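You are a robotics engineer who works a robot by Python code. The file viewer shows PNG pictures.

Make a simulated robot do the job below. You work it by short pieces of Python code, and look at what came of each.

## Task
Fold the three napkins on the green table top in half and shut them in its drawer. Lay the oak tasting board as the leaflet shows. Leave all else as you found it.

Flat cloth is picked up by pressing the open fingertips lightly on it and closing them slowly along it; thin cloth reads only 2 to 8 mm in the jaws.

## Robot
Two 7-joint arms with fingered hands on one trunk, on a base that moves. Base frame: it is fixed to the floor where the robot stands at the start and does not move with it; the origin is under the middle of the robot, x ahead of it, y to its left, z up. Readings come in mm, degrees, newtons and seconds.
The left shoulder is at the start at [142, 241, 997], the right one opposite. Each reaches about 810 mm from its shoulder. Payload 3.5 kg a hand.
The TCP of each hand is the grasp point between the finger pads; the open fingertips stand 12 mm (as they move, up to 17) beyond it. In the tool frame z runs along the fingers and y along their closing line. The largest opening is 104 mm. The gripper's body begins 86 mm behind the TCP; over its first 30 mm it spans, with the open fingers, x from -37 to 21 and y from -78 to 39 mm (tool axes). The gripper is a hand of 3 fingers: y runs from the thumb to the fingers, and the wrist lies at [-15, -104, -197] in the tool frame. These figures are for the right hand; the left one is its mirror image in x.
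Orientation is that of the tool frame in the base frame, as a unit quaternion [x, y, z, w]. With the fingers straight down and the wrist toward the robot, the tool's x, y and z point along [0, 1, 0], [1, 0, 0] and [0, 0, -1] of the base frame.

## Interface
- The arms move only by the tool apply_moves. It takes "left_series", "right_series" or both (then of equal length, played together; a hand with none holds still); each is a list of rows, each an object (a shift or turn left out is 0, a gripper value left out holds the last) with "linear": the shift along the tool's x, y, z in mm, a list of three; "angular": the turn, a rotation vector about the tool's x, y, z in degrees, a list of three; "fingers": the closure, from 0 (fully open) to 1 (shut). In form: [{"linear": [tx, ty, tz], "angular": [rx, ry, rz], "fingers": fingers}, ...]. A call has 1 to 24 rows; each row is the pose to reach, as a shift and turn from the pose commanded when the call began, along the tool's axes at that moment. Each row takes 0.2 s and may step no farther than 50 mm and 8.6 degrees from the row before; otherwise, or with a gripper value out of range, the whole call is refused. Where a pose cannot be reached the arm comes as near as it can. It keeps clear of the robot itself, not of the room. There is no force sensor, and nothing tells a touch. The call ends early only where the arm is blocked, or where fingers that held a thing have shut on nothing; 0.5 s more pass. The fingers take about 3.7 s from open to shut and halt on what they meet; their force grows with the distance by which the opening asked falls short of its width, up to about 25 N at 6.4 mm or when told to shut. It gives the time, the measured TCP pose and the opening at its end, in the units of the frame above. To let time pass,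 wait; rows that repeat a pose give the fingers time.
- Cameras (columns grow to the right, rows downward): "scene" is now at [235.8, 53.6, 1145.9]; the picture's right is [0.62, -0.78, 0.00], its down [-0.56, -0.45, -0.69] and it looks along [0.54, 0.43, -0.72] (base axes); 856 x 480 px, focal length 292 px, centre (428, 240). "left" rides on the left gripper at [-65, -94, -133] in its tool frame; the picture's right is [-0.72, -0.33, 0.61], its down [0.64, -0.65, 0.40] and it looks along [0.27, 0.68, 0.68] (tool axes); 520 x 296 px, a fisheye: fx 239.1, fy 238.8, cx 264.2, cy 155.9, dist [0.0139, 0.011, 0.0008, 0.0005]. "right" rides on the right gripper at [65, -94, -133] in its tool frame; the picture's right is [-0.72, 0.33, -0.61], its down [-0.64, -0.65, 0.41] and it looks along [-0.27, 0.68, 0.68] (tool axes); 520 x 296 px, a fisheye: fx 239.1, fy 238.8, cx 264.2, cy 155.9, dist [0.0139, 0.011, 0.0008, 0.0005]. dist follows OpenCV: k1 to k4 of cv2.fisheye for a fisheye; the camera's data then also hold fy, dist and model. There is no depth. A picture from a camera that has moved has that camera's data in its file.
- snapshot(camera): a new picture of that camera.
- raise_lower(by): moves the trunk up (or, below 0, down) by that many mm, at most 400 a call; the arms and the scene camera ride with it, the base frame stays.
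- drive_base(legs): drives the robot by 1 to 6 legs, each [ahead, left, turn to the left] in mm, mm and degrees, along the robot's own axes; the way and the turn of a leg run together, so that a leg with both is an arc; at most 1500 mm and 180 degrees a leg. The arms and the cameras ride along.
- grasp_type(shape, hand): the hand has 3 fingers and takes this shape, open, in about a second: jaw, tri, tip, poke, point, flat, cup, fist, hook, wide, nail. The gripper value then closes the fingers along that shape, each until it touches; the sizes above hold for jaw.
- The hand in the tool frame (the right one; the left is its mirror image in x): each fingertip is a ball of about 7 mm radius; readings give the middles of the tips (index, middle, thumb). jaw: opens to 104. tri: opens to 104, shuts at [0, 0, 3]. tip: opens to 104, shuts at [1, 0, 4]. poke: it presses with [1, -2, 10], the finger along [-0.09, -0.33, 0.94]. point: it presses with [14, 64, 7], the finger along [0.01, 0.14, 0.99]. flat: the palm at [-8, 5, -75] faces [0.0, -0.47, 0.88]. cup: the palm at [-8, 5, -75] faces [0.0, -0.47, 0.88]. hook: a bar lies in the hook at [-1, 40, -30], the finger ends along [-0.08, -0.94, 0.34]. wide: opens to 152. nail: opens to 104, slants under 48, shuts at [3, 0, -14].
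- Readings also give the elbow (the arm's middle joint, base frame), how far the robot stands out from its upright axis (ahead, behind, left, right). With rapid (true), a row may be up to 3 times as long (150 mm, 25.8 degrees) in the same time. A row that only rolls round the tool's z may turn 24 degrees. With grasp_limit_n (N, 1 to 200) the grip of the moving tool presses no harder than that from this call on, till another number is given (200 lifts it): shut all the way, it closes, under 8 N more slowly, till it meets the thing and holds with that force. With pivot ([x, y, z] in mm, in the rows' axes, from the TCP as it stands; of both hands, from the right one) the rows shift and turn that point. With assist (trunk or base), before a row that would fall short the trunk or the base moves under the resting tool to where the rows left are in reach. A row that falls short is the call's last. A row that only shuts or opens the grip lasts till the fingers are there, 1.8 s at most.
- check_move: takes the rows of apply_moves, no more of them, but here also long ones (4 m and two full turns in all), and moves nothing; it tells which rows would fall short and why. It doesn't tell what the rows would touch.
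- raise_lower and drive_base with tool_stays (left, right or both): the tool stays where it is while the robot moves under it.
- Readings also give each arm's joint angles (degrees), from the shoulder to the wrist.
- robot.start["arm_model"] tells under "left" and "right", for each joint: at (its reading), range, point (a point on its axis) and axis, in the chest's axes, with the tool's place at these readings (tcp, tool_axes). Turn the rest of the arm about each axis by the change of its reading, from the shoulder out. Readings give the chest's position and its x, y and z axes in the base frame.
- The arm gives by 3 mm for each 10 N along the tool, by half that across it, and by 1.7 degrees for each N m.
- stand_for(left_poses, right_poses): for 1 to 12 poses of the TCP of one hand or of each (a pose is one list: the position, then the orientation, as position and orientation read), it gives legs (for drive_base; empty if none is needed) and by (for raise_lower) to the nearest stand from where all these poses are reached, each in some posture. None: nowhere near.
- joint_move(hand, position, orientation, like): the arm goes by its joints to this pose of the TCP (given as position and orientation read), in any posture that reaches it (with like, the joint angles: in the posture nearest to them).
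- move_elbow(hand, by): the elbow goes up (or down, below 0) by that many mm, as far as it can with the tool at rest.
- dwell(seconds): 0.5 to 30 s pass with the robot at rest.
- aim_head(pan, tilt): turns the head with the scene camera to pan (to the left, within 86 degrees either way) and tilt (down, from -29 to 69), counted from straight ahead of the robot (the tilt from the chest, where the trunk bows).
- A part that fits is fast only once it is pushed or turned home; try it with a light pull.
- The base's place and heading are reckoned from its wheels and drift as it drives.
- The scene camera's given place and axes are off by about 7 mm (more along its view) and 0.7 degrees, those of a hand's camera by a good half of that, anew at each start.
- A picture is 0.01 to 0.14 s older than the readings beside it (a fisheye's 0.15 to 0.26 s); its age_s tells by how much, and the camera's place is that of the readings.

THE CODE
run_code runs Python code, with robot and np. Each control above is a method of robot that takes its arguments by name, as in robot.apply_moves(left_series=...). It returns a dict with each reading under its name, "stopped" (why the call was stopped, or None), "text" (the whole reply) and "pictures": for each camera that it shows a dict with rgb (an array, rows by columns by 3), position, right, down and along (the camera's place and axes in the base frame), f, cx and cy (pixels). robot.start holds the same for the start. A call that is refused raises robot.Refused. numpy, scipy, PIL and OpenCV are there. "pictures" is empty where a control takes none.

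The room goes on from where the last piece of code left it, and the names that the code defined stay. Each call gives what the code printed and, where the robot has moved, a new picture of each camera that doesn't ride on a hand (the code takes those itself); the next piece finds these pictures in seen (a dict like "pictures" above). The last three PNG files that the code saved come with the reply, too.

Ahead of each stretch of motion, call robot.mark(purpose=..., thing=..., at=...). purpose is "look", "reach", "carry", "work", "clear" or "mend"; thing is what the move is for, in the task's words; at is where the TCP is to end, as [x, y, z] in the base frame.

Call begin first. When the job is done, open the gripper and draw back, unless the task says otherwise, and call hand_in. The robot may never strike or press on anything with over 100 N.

Request:
begin()

```text
The code runs in /workdir/runs/start0.
clock: 0.0
left_position: [354.1, 443.4, 924.1]
left_orientation: [0.707, 0.707, 0.0, 0.0]
left_gripper_width: 103.7
left_shape: jaw
left_fingertips: [[-6.0, 57.4, 3.6], [10.9, 58.8, 4.1], [0.0, -58.8, 2.0]]
left_joint angles: [-20.0, 63.7, 89.3, 135.6, 93.9, -101.8, 19.8]
left_elbow: [73.0, 524.0, 914.0]
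right_position: [566.6, 23.6, 908.4]
right_orientation: [0.708, 0.706, -0.001, 0.0]
right_gripper_width: 103.7
right_shape: jaw
right_fingertips: [[5.9, 58.8, 3.1], [-10.6, 59.5, 4.3], [0.0, -59.0, 1.6]]
right_joint angles: [120.1, 10.1, -80.6, 99.1, 64.4, -98.0, 85.1]
right_elbow: [438.0, -265.0, 1055.0]
trunk travel left (down, up): [-98.0, 656.0]
robot x, y, heading: [-0.1, -2.7, 0.1]
stands out: [640.0, 240.0, 580.0, 320.0]
chest position: [123.0, -0.0, 1004.1]
chest axes: [[0.9397, 0.0, -0.342], [0.0, 1.0, 0.0], [0.342, 0.0, 0.9397]]
head pan, tilt: [38.5, 46.1]
at 0 s; pictures: scene
```

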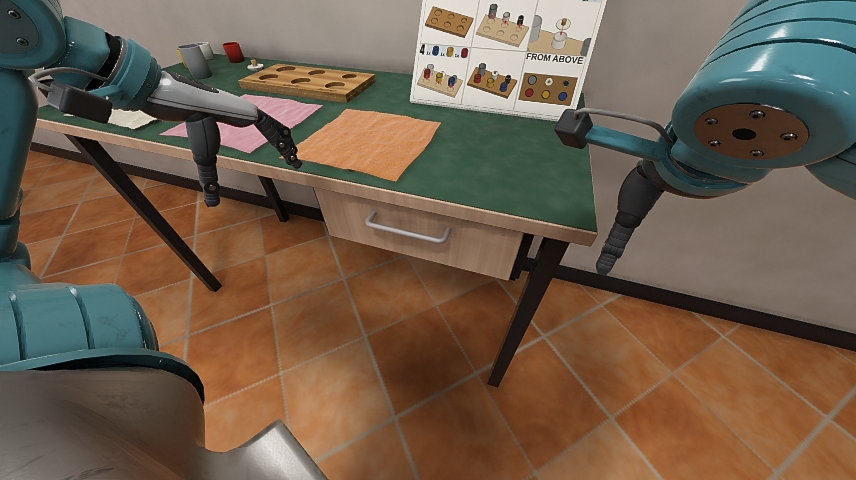

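```python
import json
from PIL import Image
s=robot.start
for k,v in s.items():
    if k not in('pictures','text'): print(k,v)
p=s['pictures']['scene']
print({k:v for k,v in p.items() if k!='rgb'})
im=Image.fromarray(p['rgb'])
im.crop((400,0,620,130)).resize((1320,780),Image.LANCZOS).save('a.png')
im.crop((140,20,460,190)).resize((1600,850),Image.LANCZOS).save('b.png')
print([m for m in dir(robot) if not m.startswith('_')])
```

```text
stopped None
clock 0.0
left_position [354.1, 443.4, 924.1]
left_orientation [0.707, 0.707, 0.0, 0.0]
left_gripper_width 103.7
left_shape jaw
left_fingertips [[-6.0, 57.4, 3.6], [10.9, 58.8, 4.1], [0.0, -58.8, 2.0]]
left_joint angles [-20.0, 63.7, 89.3, 135.6, 93.9, -101.8, 19.8]
left_elbow [73.0, 524.0, 914.0]
right_position [566.6, 23.6, 908.4]
right_orientation [0.708, 0.706, -0.001, 0.0]
right_gripper_width 103.7
right_shape jaw
right_fingertips [[5.9, 58.8, 3.1], [-10.6, 59.5, 4.3], [0.0, -59.0, 1.6]]
right_joint angles [120.1, 10.1, -80.6, 99.1, 64.4, -98.0, 85.1]
right_elbow [438.0, -265.0, 1055.0]
trunk travel left (down, up) [-98.0, 656.0]
robot x, y, heading [-0.1, -2.7, 0.1]
stands out [640.0, 240.0, 580.0, 320.0]
chest position [123.0, -0.0, 1004.1]
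chest axes [[0.9397, 0.0, -0.342], [0.0, 1.0, 0.0], [0.342, 0.0, 0.9397]]
head pan, tilt [38.5, 46.1]
arm_model {'left': {'at': [-19.96, 63.68, 89.34, 135.65, 93.89, -101.79, 19.76], 'range': [[-66.0, 170.0], [-23.0, 147.0], [-147.0, 147.0], [2.0, 144.0], [-164.0, 164.0], [-115.0, 115.0], [-172.0, 172.0]], 'point': [[20.0, 173.5, 0.0], [20.0, 240.5, 0.0], [6.3, 321.6, -37.7], [-16.5, 523.6, -101.6], [16.3, 521.2, -14.0], [78.7, 458.6, 153.4], [124.9, 458.6, 123.5]], 'axis': [[0.0, -1.0, 0.0], [0.9399, 0.0, -0.3413], [0.1514, -0.8963, 0.4168], [0.9363, -0.0051, -0.351], [-0.3297, 0.3309, -0.8842], [-0.184, -0.9411, -0.2836], [-0.839, 0.0001, 0.5441]], 'slides': [False, False, False, False, False, False, False], 'tcp': [244.4, 443.4, 3.9], 'tool_axes': [[0.0, 1.0, -0.0001], [0.9395, 0.0, 0.3427], [0.3427, -0.0001, -0.9395]]}, 'right': {'at': [120.12, 10.06, -80.55, 99.11, 64.42, -98.03, 85.05], 'range': [[-66.0, 170.0], [-23.0, 147.0], [-147.0, 147.0], [2.0, 144.0], [-164.0, 164.0], [-115.0, 115.0], [-172.0, 172.0]], 'point': [[20.0, -173.5, 0.0], [20.0, -240.5, 0.0], [97.1, -256.3, 44.7], [278.8, -265.3, 155.6], [297.1, -178.0, 183.8], [284.0, 8.8, 211.7], [330.1, 8.8, 181.6]], 'axis': [[0.0, -1.0, 0.0], [0.5018, 0.0, -0.865], [0.8517, -0.1747, 0.4941], [-0.5198, -0.1617, 0.8389], [-0.069, 0.9867, 0.1474], [0.5436, -0.0866, 0.8349], [0.8379, -0.0014, -0.5457]], 'slides': [False, False, False, False, False, False, False], 'tcp': [449.5, 23.6, 61.8], 'tool_axes': [[0.0014, 1.0, -0.0005], [0.9401, -0.0011, 0.3408], [0.3408, -0.0009, -0.9401]]}}
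{'position': array([ 235.8,   53.6, 1145.9]), 'right': array([ 0.6232, -0.7821,  0.    ]), 'down': array([-0.5633, -0.4488, -0.6937]), 'along': array([ 0.5425,  0.4323, -0.7203]), 'f': 292.5, 'cx': 428.0, 'cy': 240.0, 'age_s': 0.047}
['Refused', 'start']
at 0 s; pictures: a.png, b.png
```

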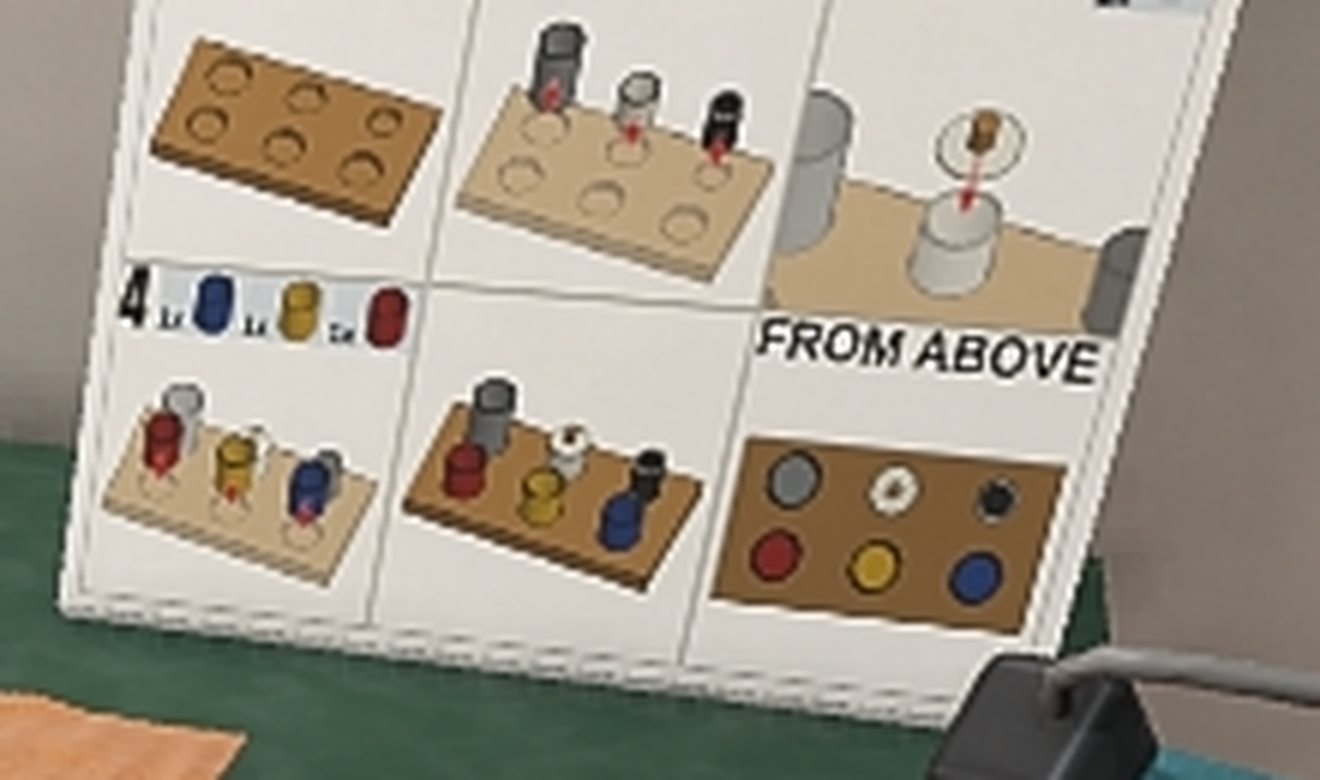

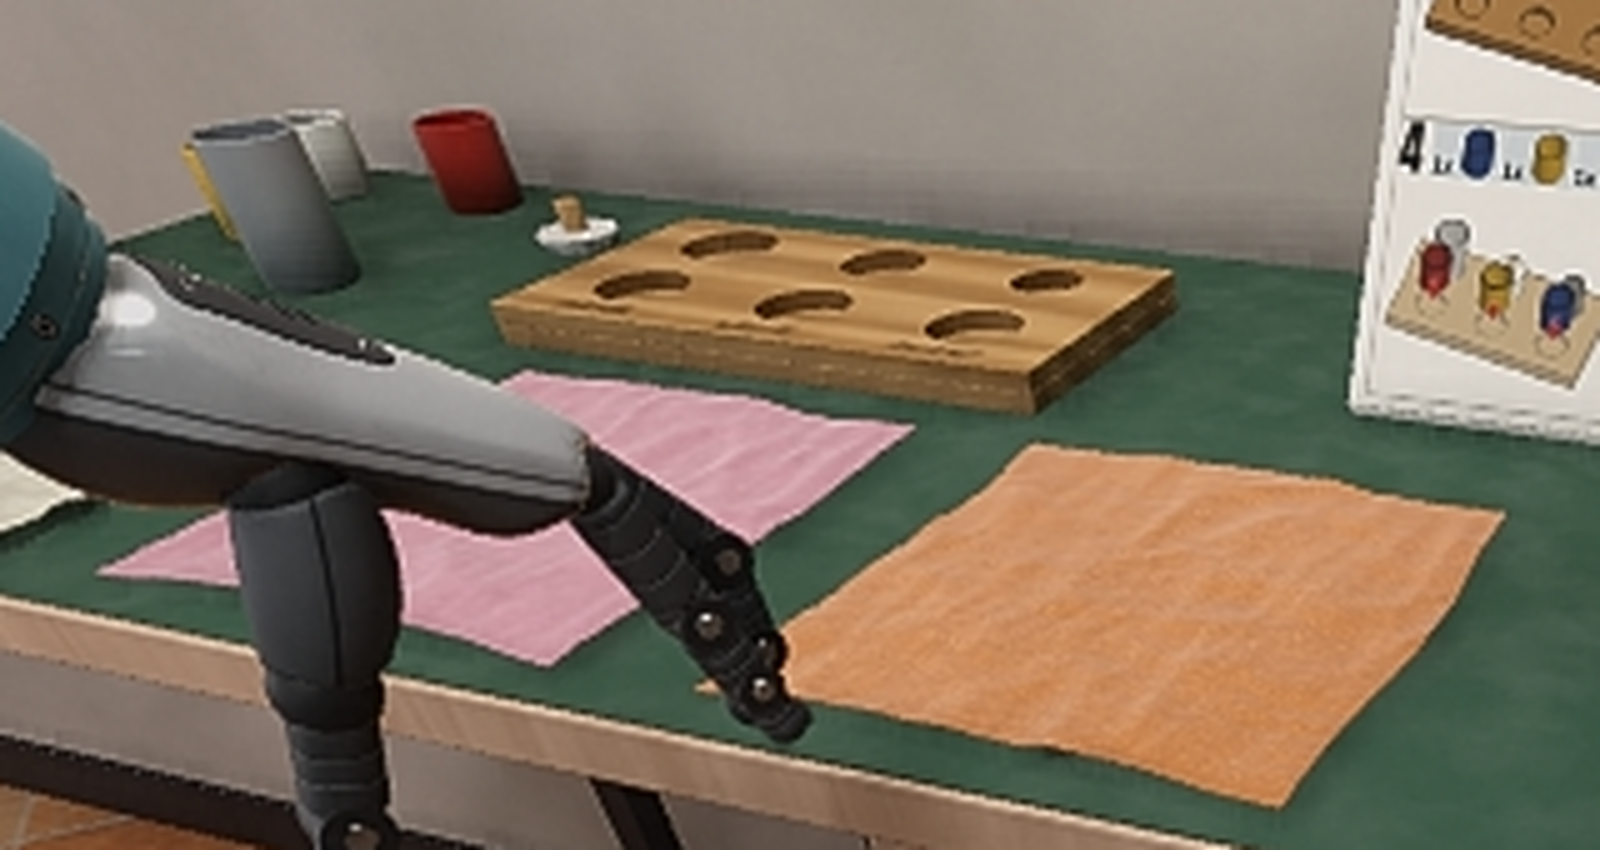

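```python
import cv2, time
from scipy.spatial.transform import Rotation as Rot, Slerp
np.set_printoptions(precision=1,suppress=True,linewidth=160)
def ray(p,u,v):
    if 'dist' in p and p.get('dist') is not None:
        K=np.array([[p['f'],0,p['cx']],[0,p.get('fy',p['f']),p['cy']],[0,0,1.]])
        xd=(u-p['cx'])/p['f']; yd=(v-p['cy'])/p.get('fy',p['f'])
        rd=np.hypot(xd,yd); k=p['dist']; th=rd
        for _ in range(20):
            th=rd/(1+k[0]*th**2+k[1]*th**4+k[2]*th**6+k[3]*th**8)
        s=np.sin(th)/max(rd,1e-9)
        d=p['right']*xd*s+p['down']*yd*s+p['along']*np.cos(th)
    else:
        d=p['right']*(u-p['cx'])/p['f']+p['down']*(v-p['cy'])/p['f']+p['along']
    return d/np.linalg.norm(d)
def onz(p,u,v,z):
    d=ray(p,u,v); o=np.array(p['position'])
    return o+d*(z-o[2])/d[2]
def proj(p,X):
    X=np.array(X,float)-p['position']
    x,y,z=X@p['right'],X@p['down'],X@p['along']
    if 'dist' in p and p.get('dist') is not None:
        r=np.hypot(x,y); th=np.arctan2(r,z);k=p['dist']
        td=th*(1+k[0]*th**2+k[1]*th**4+k[2]*th**6+k[3]*th**8)
        return np.array([p['cx']+p['f']*td*x/np.maximum(r,1e-9),p['cy']+p.get('fy',p['f'])*td*y/np.maximum(r,1e-9)]).T
    return np.array([p['cx']+p['f']*x/z,p['cy']+p['f']*y/z]).T
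def tri(obs):
    A=np.zeros((3,3));b=np.zeros(3)
    for p,u,v in obs:
        d=ray(p,u,v);M=np.eye(3)-np.outer(d,d);A+=M;b+=M@p['position']
    X=np.linalg.solve(A,b)
    return X,[np.round(proj(p,X)-[u,v],1) for p,u,v in obs]
def zoom(p,box,s,name,grid=True):
    from PIL import ImageDraw
    im=Image.fromarray(p['rgb']).crop(box); im=im.resize((int(im.width*s),int(im.height*s)),Image.BICUBIC)
    if grid:
        d=ImageDraw.Draw(im); st=10 if (box[2]-box[0])<=220 else (20 if (box[2]-box[0])<=450 else 50)
        for u in range((box[0]//st+1)*st,box[2],st):
            x=(u-box[0]+.5)*s; d.line([x,0,x,8],fill=(255,255,0)); d.text((x-8,9),str(u),fill=(255,255,0))
        for v in range((box[1]//st+1)*st,box[3],st):
            y=(v-box[1]+.5)*s; d.line([0,y,8,y],fill=(255,255,0)); d.text((9,y-5),str(v),fill=(255,255,0))
    im.save(name)
def snap(c):
    r=robot.snapshot(camera=c); return r['pictures'][c]
S0=s['pictures']['scene']
L0=snap('left');R0=snap('right')
print({k:v for k,v in L0.items() if k!='rgb'})
zoom(L0,(0,0,520,296),3,'a.png');zoom(R0,(0,0,520,296),3,'b.png')
for nm,uv in dict(legFR=(493,385),legFL=(215,290),legBL=(284,221)).items(): print(nm,onz(S0,*uv,0))
for z in (700,750,800):
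    print(z,[onz(S0,*uv,z) for uv in [(597,232),(300,171),(40,119),(586,92)]])
```

```text
{'position': array([ 259.9,  378.8, 1055.5]), 'right': array([-0.3, -0.7, -0.6]), 'down': array([-0.7,  0.6, -0.4]), 'along': array([ 0.7,  0.3, -0.7]), 'f': 239.1, 'cx': 264.2, 'cy': 155.9, 'fy': 238.8, 'dist': array([0., 0., 0., 0.]), 'model': 'fisheye', 'age_s': 0.216}
legFR [668.4  92.4   0. ]
legFL [ 225.4 1317.3    0. ]
legBL [ 697.9 1490.1    0. ]
700 [array([819.4,  49. , 700. ]), array([558.3, 758.8, 700. ]), array([ 183.2, 1757. ,  700. ]), array([1641.4,  339.7,  700. ])]
750 [array([754. ,  49.5, 750. ]), array([522.2, 679.8, 750. ]), array([ 189.1, 1566. ,  750. ]), array([1483.8,  307.6,  750. ])]
800 [array([688.6,  50. , 800. ]), array([486. , 600.7, 800. ]), array([ 195., 1375.,  800.]), array([1326.2,  275.5,  800. ])]
at 0 s; pictures: a.png, b.png
```

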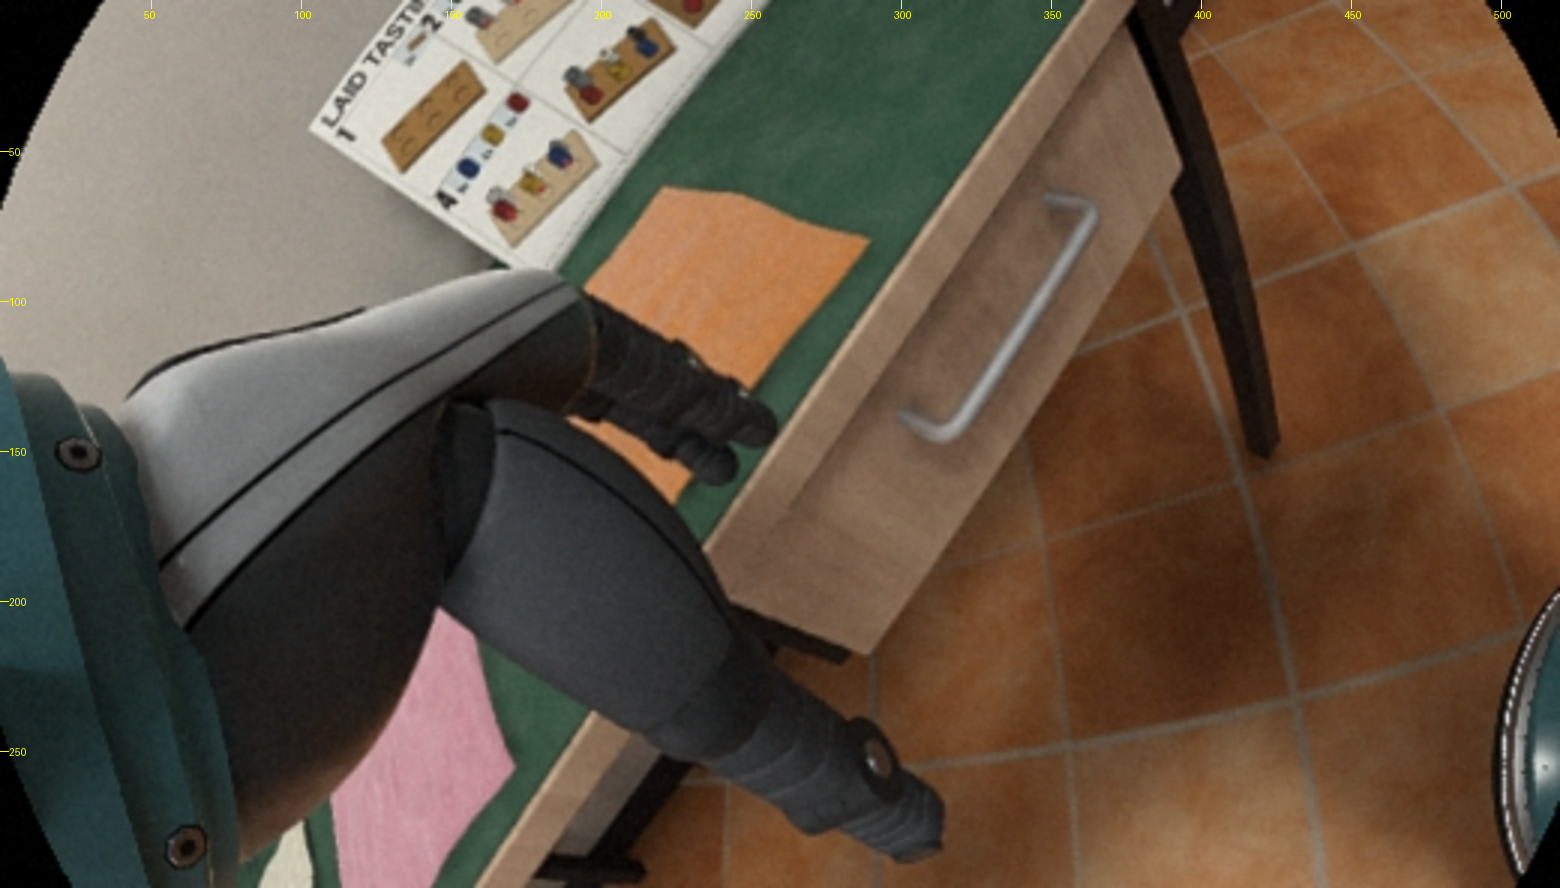

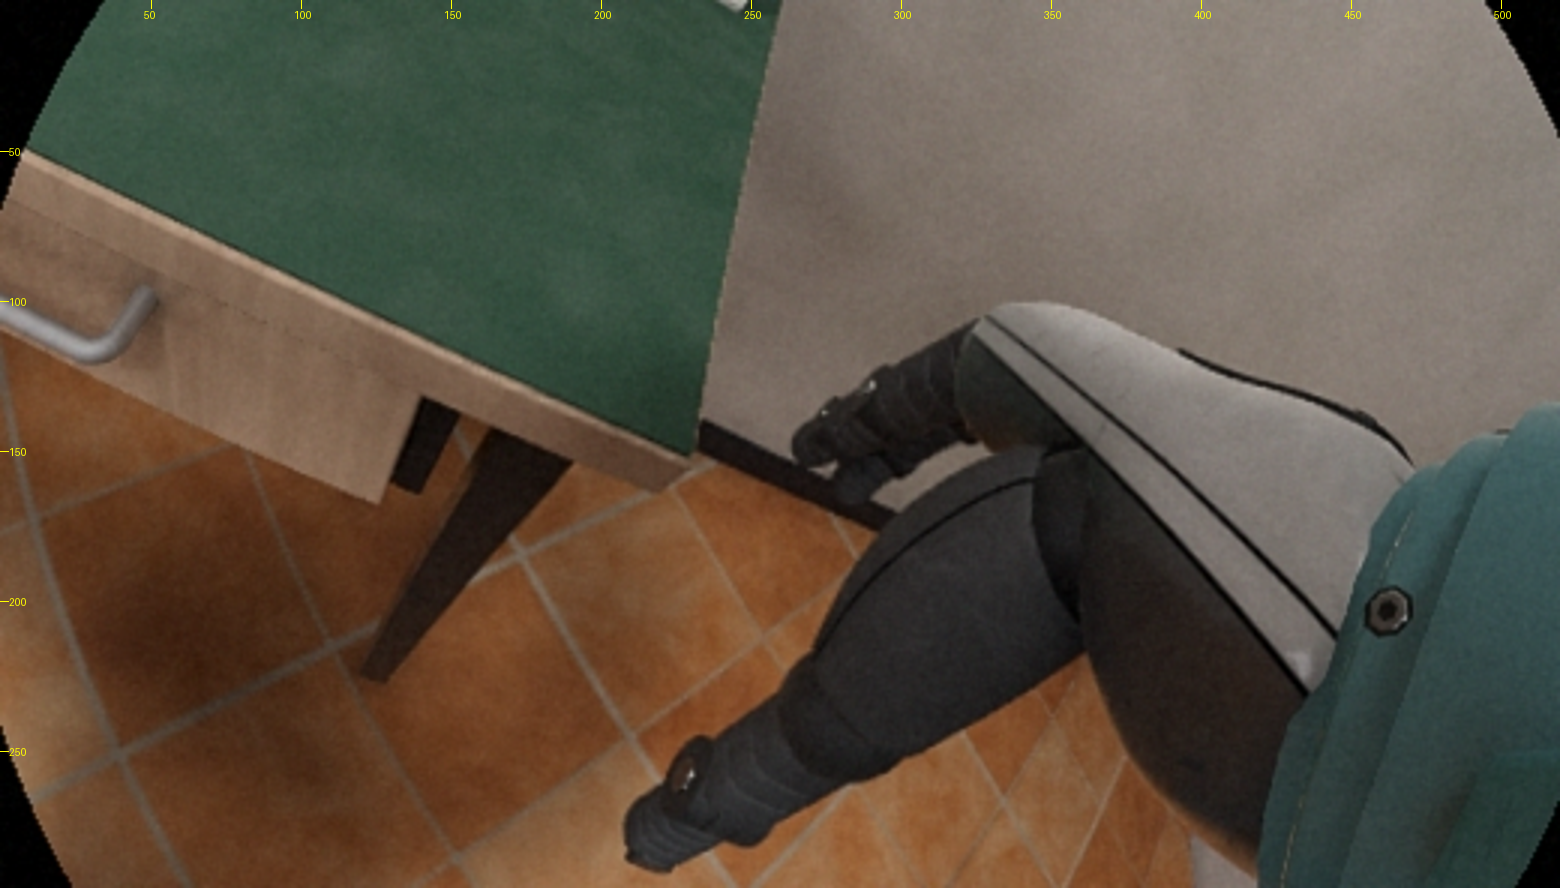

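```python
print('table corner',tri([(S0,597.5,232),(R0,231,151)]))
print('corner low',tri([(S0,590.5,245),(R0,218,164)]))
print('nap near right',tri([(S0,396,181),(L0,289.5,79.5)]))
print('nap far right',tri([(S0,440.5,122.3),(L0,221,62)]))
print('pink near right',tri([(S0,250,153),(L0,171.5,256)]))
print('handle R foot',tri([(S0,448,229),(L0,349,66),(R0,49,98)]))
print('handle L foot',tri([(S0,375,213),(L0,301,138)]))
print('drawer BR',tri([(S0,509,280),(L0,394,55),(R0,126,167.5)]))
print('drawer BL',tri([(S0,329,235),(L0,289,218)]))
print('leg foot',tri([(S0,493,385),(L0,421,152),(R0,124,227)]))
zoom(S0,(290,160,620,300),5,'a.png')
```

```text
table corner (array([653.1,  47.7, 829.2]), [array([ 1.8, -0.3]), array([-2.1, -0.2])])
corner low (array([642.5,  47.5, 808.3]), [array([ 1.3, -0. ]), array([-1.4, -0.3])])
nap near right (array([543.8, 370.4, 848.6]), [array([ 0.5, -2.8]), array([2.8, 2. ])])
nap far right (array([778.4, 448.9, 850.7]), [array([ 0. , -2.4]), array([2. , 1.1])])
pink near right (array([441. , 690.8, 836.7]), [array([ 0.2, -2.8]), array([2.9, 1.8])])
handle R foot (array([577.9, 272.5, 760.7]), [array([ 2. , -1.5]), array([1.6, 1.8]), array([-1.5, -1. ])])
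handle L foot (array([526.3, 421.2, 758.1]), [array([ 0.7, -2.2]), array([2.2, 1.8])])
drawer BR (array([623.7, 145.9, 656.3]), [array([ 1.2, -1.4]), array([0.6, 0.9]), array([-0.7,  0.4])])
drawer BL (array([480.3, 550.4, 649.6]), [array([ 1. , -1.8]), array([1.7, 1.7])])
leg foot (array([683.9,  93.6, -41.1]), [array([0., 0.]), array([1.8, 0.3]), array([-0.2, -2.1])])
at 0 s; pictures: a.png
```

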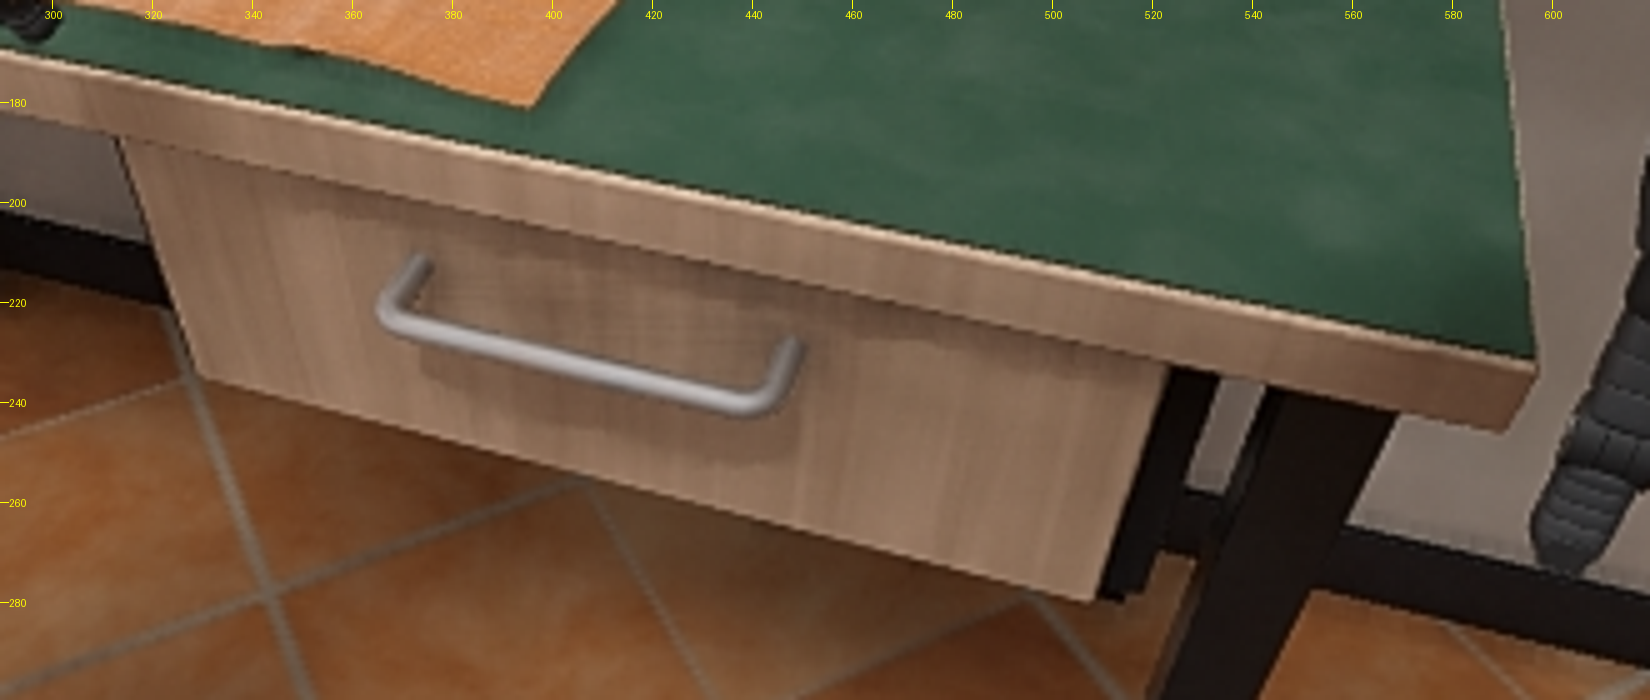

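```python
Z=840
A=onz(S0,597.5,232,Z);B=onz(S0,300,171,Z);C=onz(S0,40,119,Z)
print(A,B,C)
d=(C-A)/np.linalg.norm(C-A); print(np.degrees(np.arctan2(d[1],d[0]))-90, np.degrees(np.arctan2(*(B-A)[1::-1]))-90)
n=np.array([d[1],-d[0],0])
def T(X): return np.array([(X-A)@n,(X-A)@d,X[2]])
for nm,uv,z in [('BR',(583,93),Z),('BL',(215,54),Z),('o1',(396,181),Z),('o2',(440.5,122.3),Z),('o3',(346,109),Z),('o4',(279,157.5),Z),('p1',(250,153),Z),('p2',(323,105.3),Z),('p3',(245,94),Z),('p4',(160,134),Z),
  ('board1',(346.5,102.5),Z),('board2',(375.5,82),Z),('board3',(241,89),Z),('grey',(202,76),Z),('red',(237,61),Z),('white',(208,58),Z),('lid',(255.5,68),Z),('leafL',(410.5,102),Z),('leafR',(560,121),Z)]:
    X=onz(S0,*uv,z);print(nm,X,T(X))
print('robot',T(np.zeros(3)))
```

```text
[636.7  49.8 840. ] [457.1 537.4 840. ] [ 199.7 1222.2  840. ]
20.441715367282484 20.219494236480088
BR [1187.1  253.9  840. ] [587.1  -1.  840. ]
BL [ 725.5 1464.   840. ] [ 577.1 1294.1  840. ]
o1 [545.7 374.3 840. ] [ 28.1 335.8 840. ]
o2 [787.6 455.4 840. ] [283.1 327.3 840. ]
o3 [698.9 690.3 840. ] [282.  578.4 840. ]
o4 [459.7 611.8 840. ] [ 30.4 588.4 840. ]
p1 [432.7 673.6 840. ] [ 26.7 655.7 840. ]
p2 [677.  755.5 840. ] [284.3 647.1 840. ]
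p3 [590.5 990.5 840. ] [285.3 897.6 840. ]
p4 [350.4 909.2 840. ] [ 31.9 905.2 840. ]
board1 [727.5 721.9 840. ] [319.9 598.  840. ]
board2 [886.3 775.1 840. ] [487.3 592.4 840. ]
board3 [ 603.1 1036.7  840. ] [313.2 936.5 840. ]
grey [ 583.7 1242.9  840. ] [ 367.  1136.4  840. ]
red [ 732.5 1312.9  840. ] [ 531.  1150.1  840. ]
white [ 685.4 1431.   840. ] [ 528.  1277.2  840. ]
lid [ 731.5 1187.   840. ] [ 486.  1032.5  840. ]
leafL [835.9 591.3 840. ] [375.8 437.8 840. ]
leafR [971.  236.5 840. ] [378.5  58.1 840. ]
robot [-614.   175.7    0. ]
at 0 s; pictures: none, as the robot has not moved
```

```python
for z in (100,200,300):
    print(z,[onz(L0,*uv,z) for uv in [(519,196),(503,225),(498,255),(505,290)]])
hd=np.radians(20.3)
def Q(yaw=0,pitch=0,roll=0):
    # fingers down, wrist toward robot, yawed about z
    R0_=np.array([[0,1,0],[1,0,0],[0,0,-1]],float).T
    return Rot.from_euler('z',yaw,degrees=True)*Rot.from_euler('y',pitch,degrees=True)*Rot.from_euler('x',roll,degrees=True)*Rot.from_matrix(R0_)
def W(t,u,z): return A*[1,1,0]+n*t+d*u+np.array([0,0,z])
def pose(X,R): return [float(v) for v in X]+[float(v) for v in R.as_quat()]
r=robot.stand_for(left_poses=[pose(W(155,562,850),Q(20))],right_poses=[pose(W(155,352,850),Q(20))]);print(r['text'])
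r=robot.stand_for(left_poses=[pose(W(-150,420,680),Q(20))],right_poses=[pose(W(-150,210,680),Q(20))]);print(r['text'])
r=robot.stand_for(left_poses=[pose(W(530,1270,900),Q(20)),pose(W(450,650,900),Q(20))]);print(r['text'])
```

```text
100 [array([233.8, -31.7, 100. ]), array([202.3,  86.2, 100. ]), array([135.3, 165.7, 100. ]), array([ 22.2, 214.2, 100. ])]
200 [array([236.5,  11.3, 200. ]), array([208.4, 116.8, 200. ]), array([148.3, 188. , 200. ]), array([ 47.1, 231.5, 200. ])]
300 [array([239.3,  54.2, 300. ]), array([214.4, 147.4, 300. ]), array([161.4, 210.3, 300. ]), array([ 72. , 248.7, 300. ])]
legs: [[75.0, 225.0, 0.0], [0.0, 0.0, 15.0]]
by: 0.0
legs: [[0.0, 75.0, 0.0]]
by: 100.0
legs: [[225.0, 825.0, 0.0], [0.0, 0.0, -15.0]]
by: 200.0
at 0 s; pictures: scene
```

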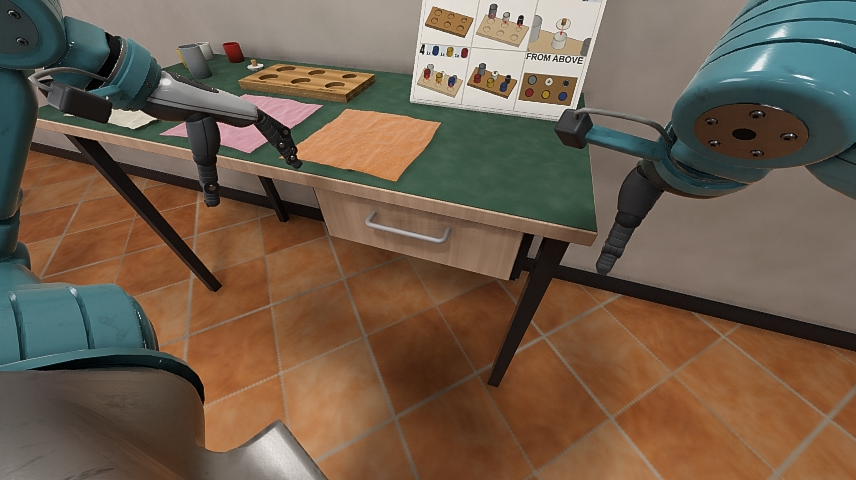

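```python
ST={}
def upd(r):
    global ST
    ST=r
    if r.get('stopped'): print('STOPPED',r['stopped'])
    return r
def show(r=None,keys=('clock','left_position','left_orientation','left_gripper_width','right_position','right_orientation','right_gripper_width','left_joint angles','right_joint angles','left_elbow','right_elbow','robot x, y, heading','chest position','chest axes','stands out','trunk travel left (down, up)','head pan, tilt')):
    r=r or ST
    for k in keys:
        if k in r: print(k,r[k])
tgt=W(-610,385,0);print(tgt)
robot.mark(purpose="reach",thing="the drawer of the green table",at=[float(v) for v in W(-40,315,760)])
upd(robot.raise_lower(by=200));show()
```

```text
[-69.4 197.5   0. ]
clock 2.9
left_position [354.1, 443.3, 1122.7]
left_orientation [0.707, 0.707, -0.001, 0.001]
left_gripper_width 103.7
right_position [567.0, 23.8, 1107.2]
right_orientation [0.707, 0.707, -0.001, -0.001]
right_gripper_width 103.7
left_joint angles [-0.5, 69.6, 51.9, 127.5, 81.7, -102.6, 21.3]
right_joint angles [91.0, 1.6, -60.4, 80.6, 41.2, -103.1, 61.2]
left_elbow [72.0, 531.0, 1116.0]
right_elbow [368.0, -224.0, 1181.0]
robot x, y, heading [0.0, -2.7, 0.1]
chest position [46.8, -0.0, 1203.7]
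chest axes [[0.9916, -0.0001, -0.1294], [0.0, 1.0, 0.0], [0.1294, 0.0, 0.9916]]
stands out [640.0, 240.0, 600.0, 300.0]
trunk travel left (down, up) [-298.0, 456.0]
head pan, tilt [38.5, 46.1]
at 3 s; pictures: scene
```

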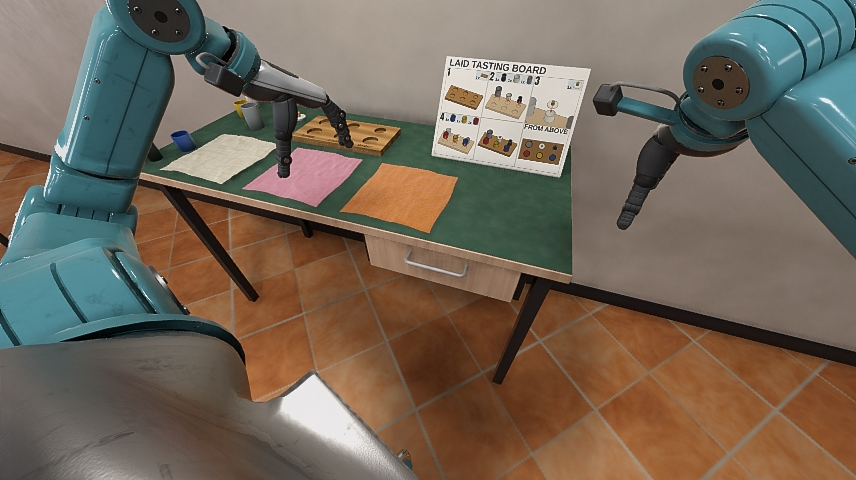

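```python
S1=seen['scene'];print({k:v for k,v in S1.items() if k!='rgb'})
zoom(S1,(425,50,600,185),8,'a.png',False)
zoom(S1,(130,85,470,245),5,'b.png')
L1=snap('left');R1=snap('right')
zoom(L1,(0,0,520,296),3,'c.png')
```

```text
{'position': array([ 137.7,   53.6, 1353.1]), 'right': array([ 0.6, -0.8, -0. ]), 'down': array([-0.6, -0.4, -0.7]), 'along': array([ 0.5,  0.4, -0.7]), 'f': 292.5, 'cx': 428.0, 'cy': 240.0, 'age_s': 0.045}
at 3 s; pictures: a.png, b.png, c.png
```

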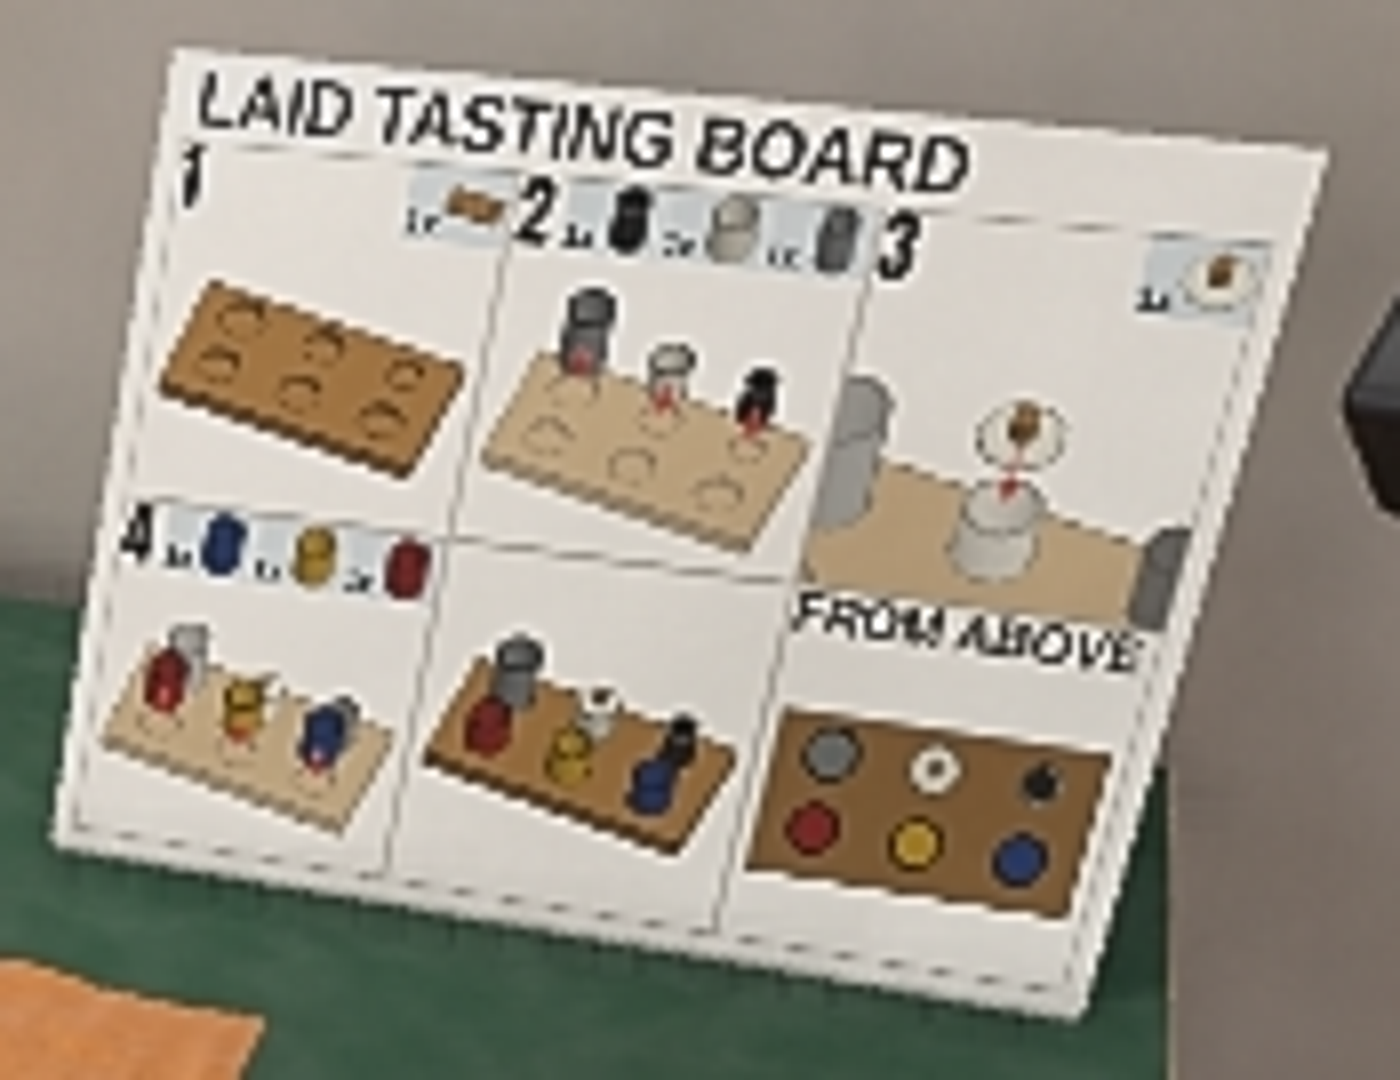

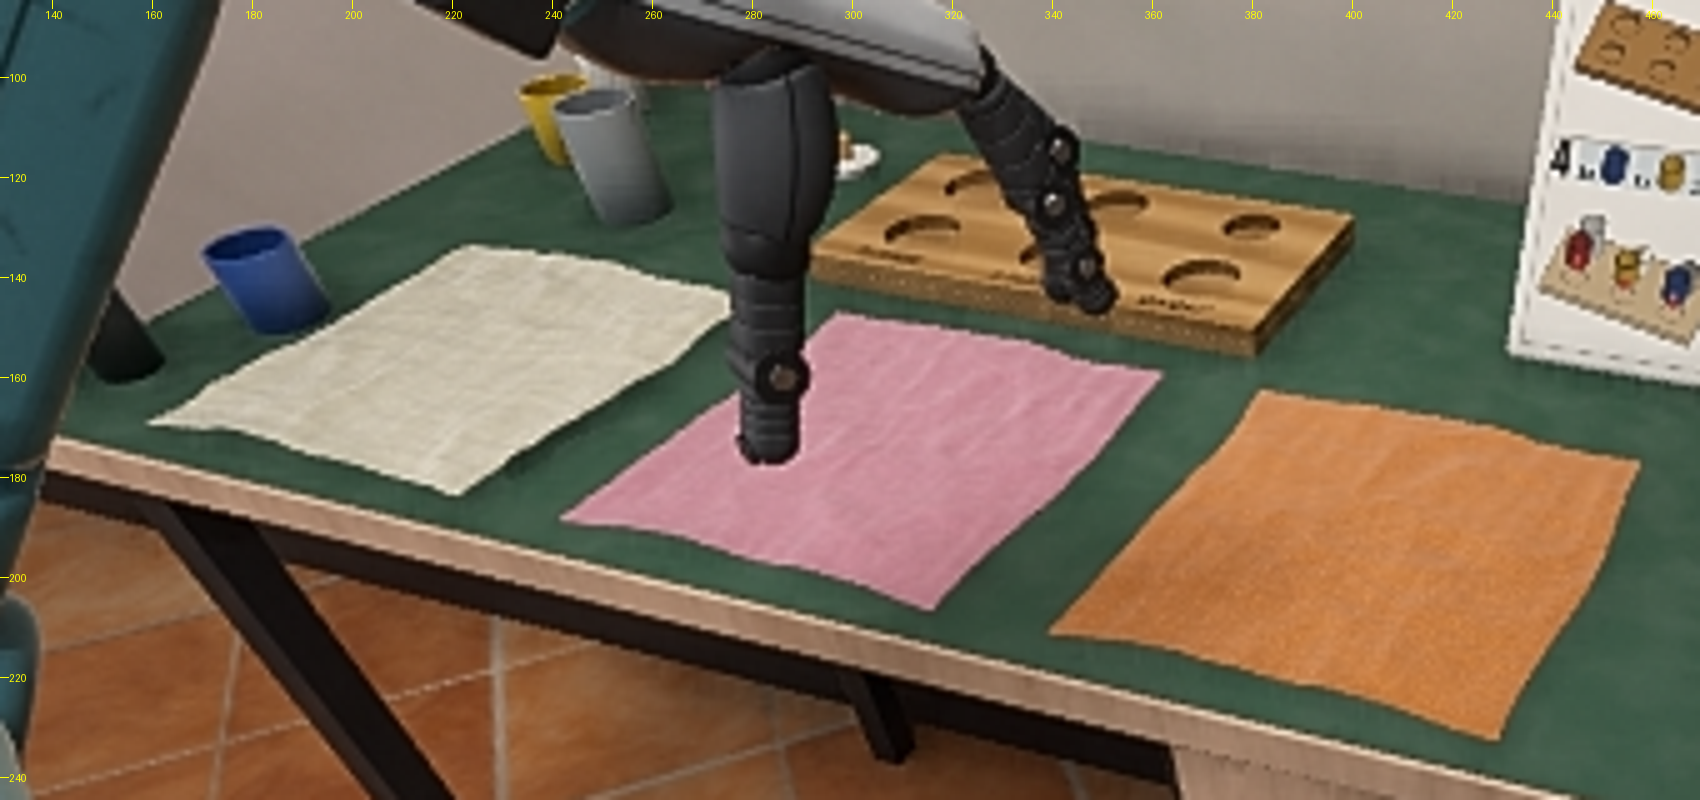

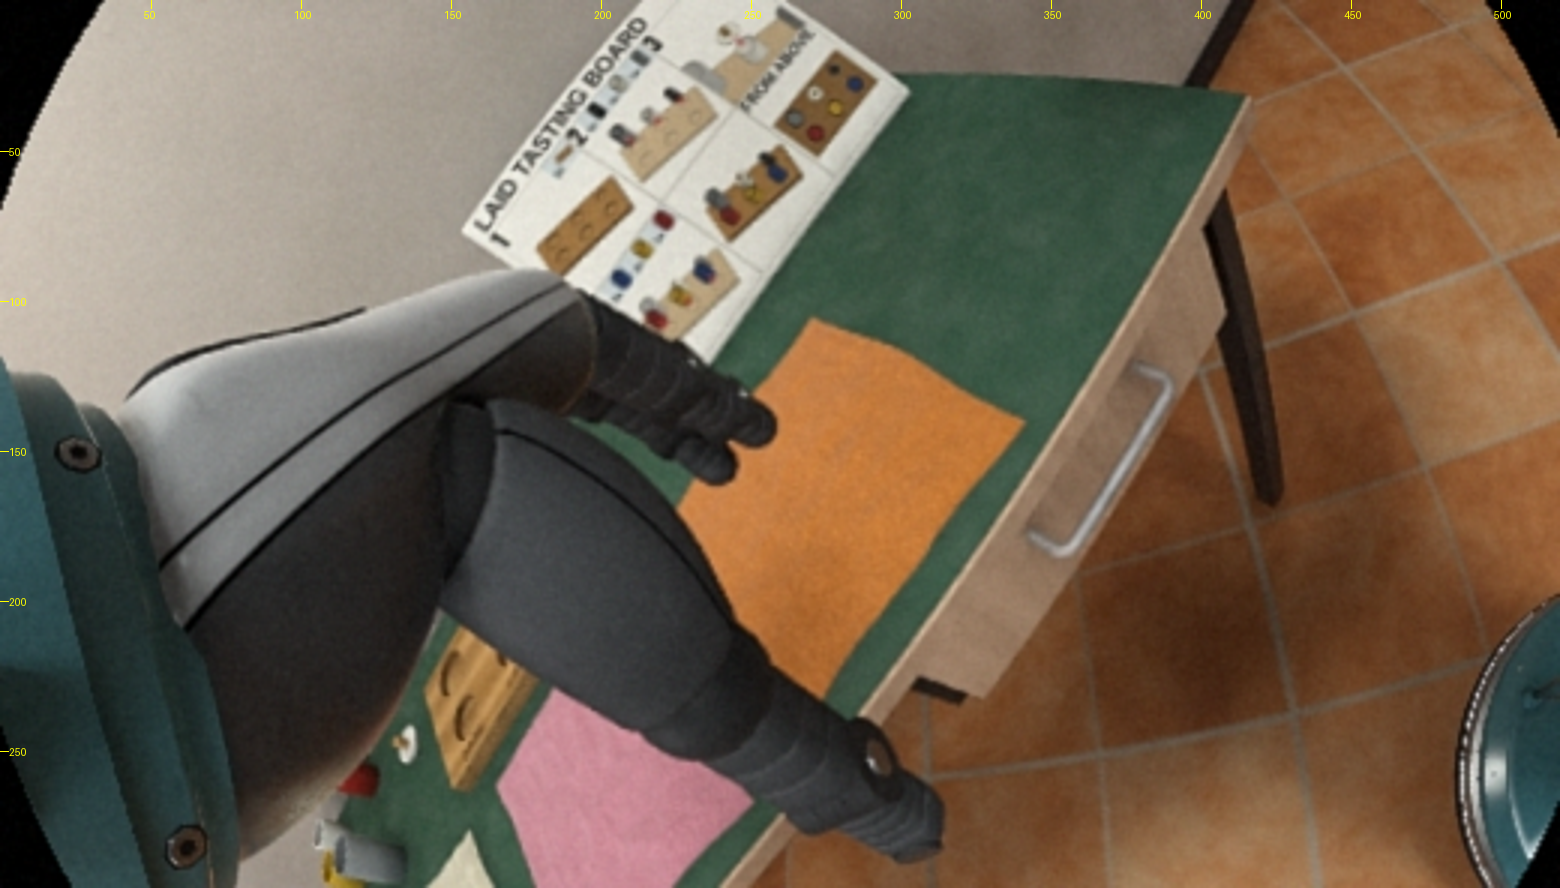

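```python
def tiles(items,name,h=10,s=12,cols=6):
    from PIL import ImageDraw
    w=(2*h+1)*s
    rows=(len(items)+cols-1)//cols
    out=Image.new('RGB',(cols*(w+6),rows*(w+6)))
    for i,(lab,p,u,v) in enumerate(items):
        M=np.array([[1/s,0,u-(w/2-.5)/s],[0,1/s,v-(w/2-.5)/s]])
        t=cv2.warpAffine(p['rgb'],M,(w,w),flags=cv2.INTER_CUBIC|cv2.WARP_INVERSE_MAP)
        t=Image.fromarray(t);dr=ImageDraw.Draw(t);c=w/2
        dr.line([c-14,c,c-4,c],fill=(0,255,255));dr.line([c+4,c,c+14,c],fill=(0,255,255));dr.line([c,c-14,c,c-4],fill=(0,255,255));dr.line([c,c+4,c,c+14],fill=(0,255,255))
        dr.text((2,2),f'{lab} {u:.1f},{v:.1f}',fill=(255,255,0))
        out.paste(t,((i%cols)*(w+6),(i//cols)*(w+6)))
    out.save(name)
zoom(R1,(0,0,520,296),3,'b.png')
obs={
'tc':[(S0,596.5,231),(S1,572,275),(R0,231,150.5),(L1,416.5,31.5)],
'o1':[(S0,395.5,180.5),(S1,429,232.5),(L0,289.5,79),(L1,341.5,140.5)],
'o2':[(S0,440.5,122),(S1,457.3,176.5),(L0,220.5,61.5),(L1,270,105.5)],
'p1':[(S0,250,152.7),(S1,316,206.3),(L0,171.5,255.5),(L1,251,267)],
'p2':[(S0,323,105),(S1,362,158.7),(L1,165,262)],
'dBR':[(S0,508.5,279.7),(S1,511.5,301),(L0,394,55),(L1,408.5,104),(R0,126,167.5)],
'dBL':[(S0,329,234.7),(S1,370.5,263.5),(L0,289,217.5),(L1,328,232)],
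'lfR':[(S1,560,177.5),(L1,303,30)],
}
tiles([(k,p,u,v) for k,o in obs.items() for p,u,v in o],'a.png')
```

```text
at 3 s; pictures: b.png, a.png
```

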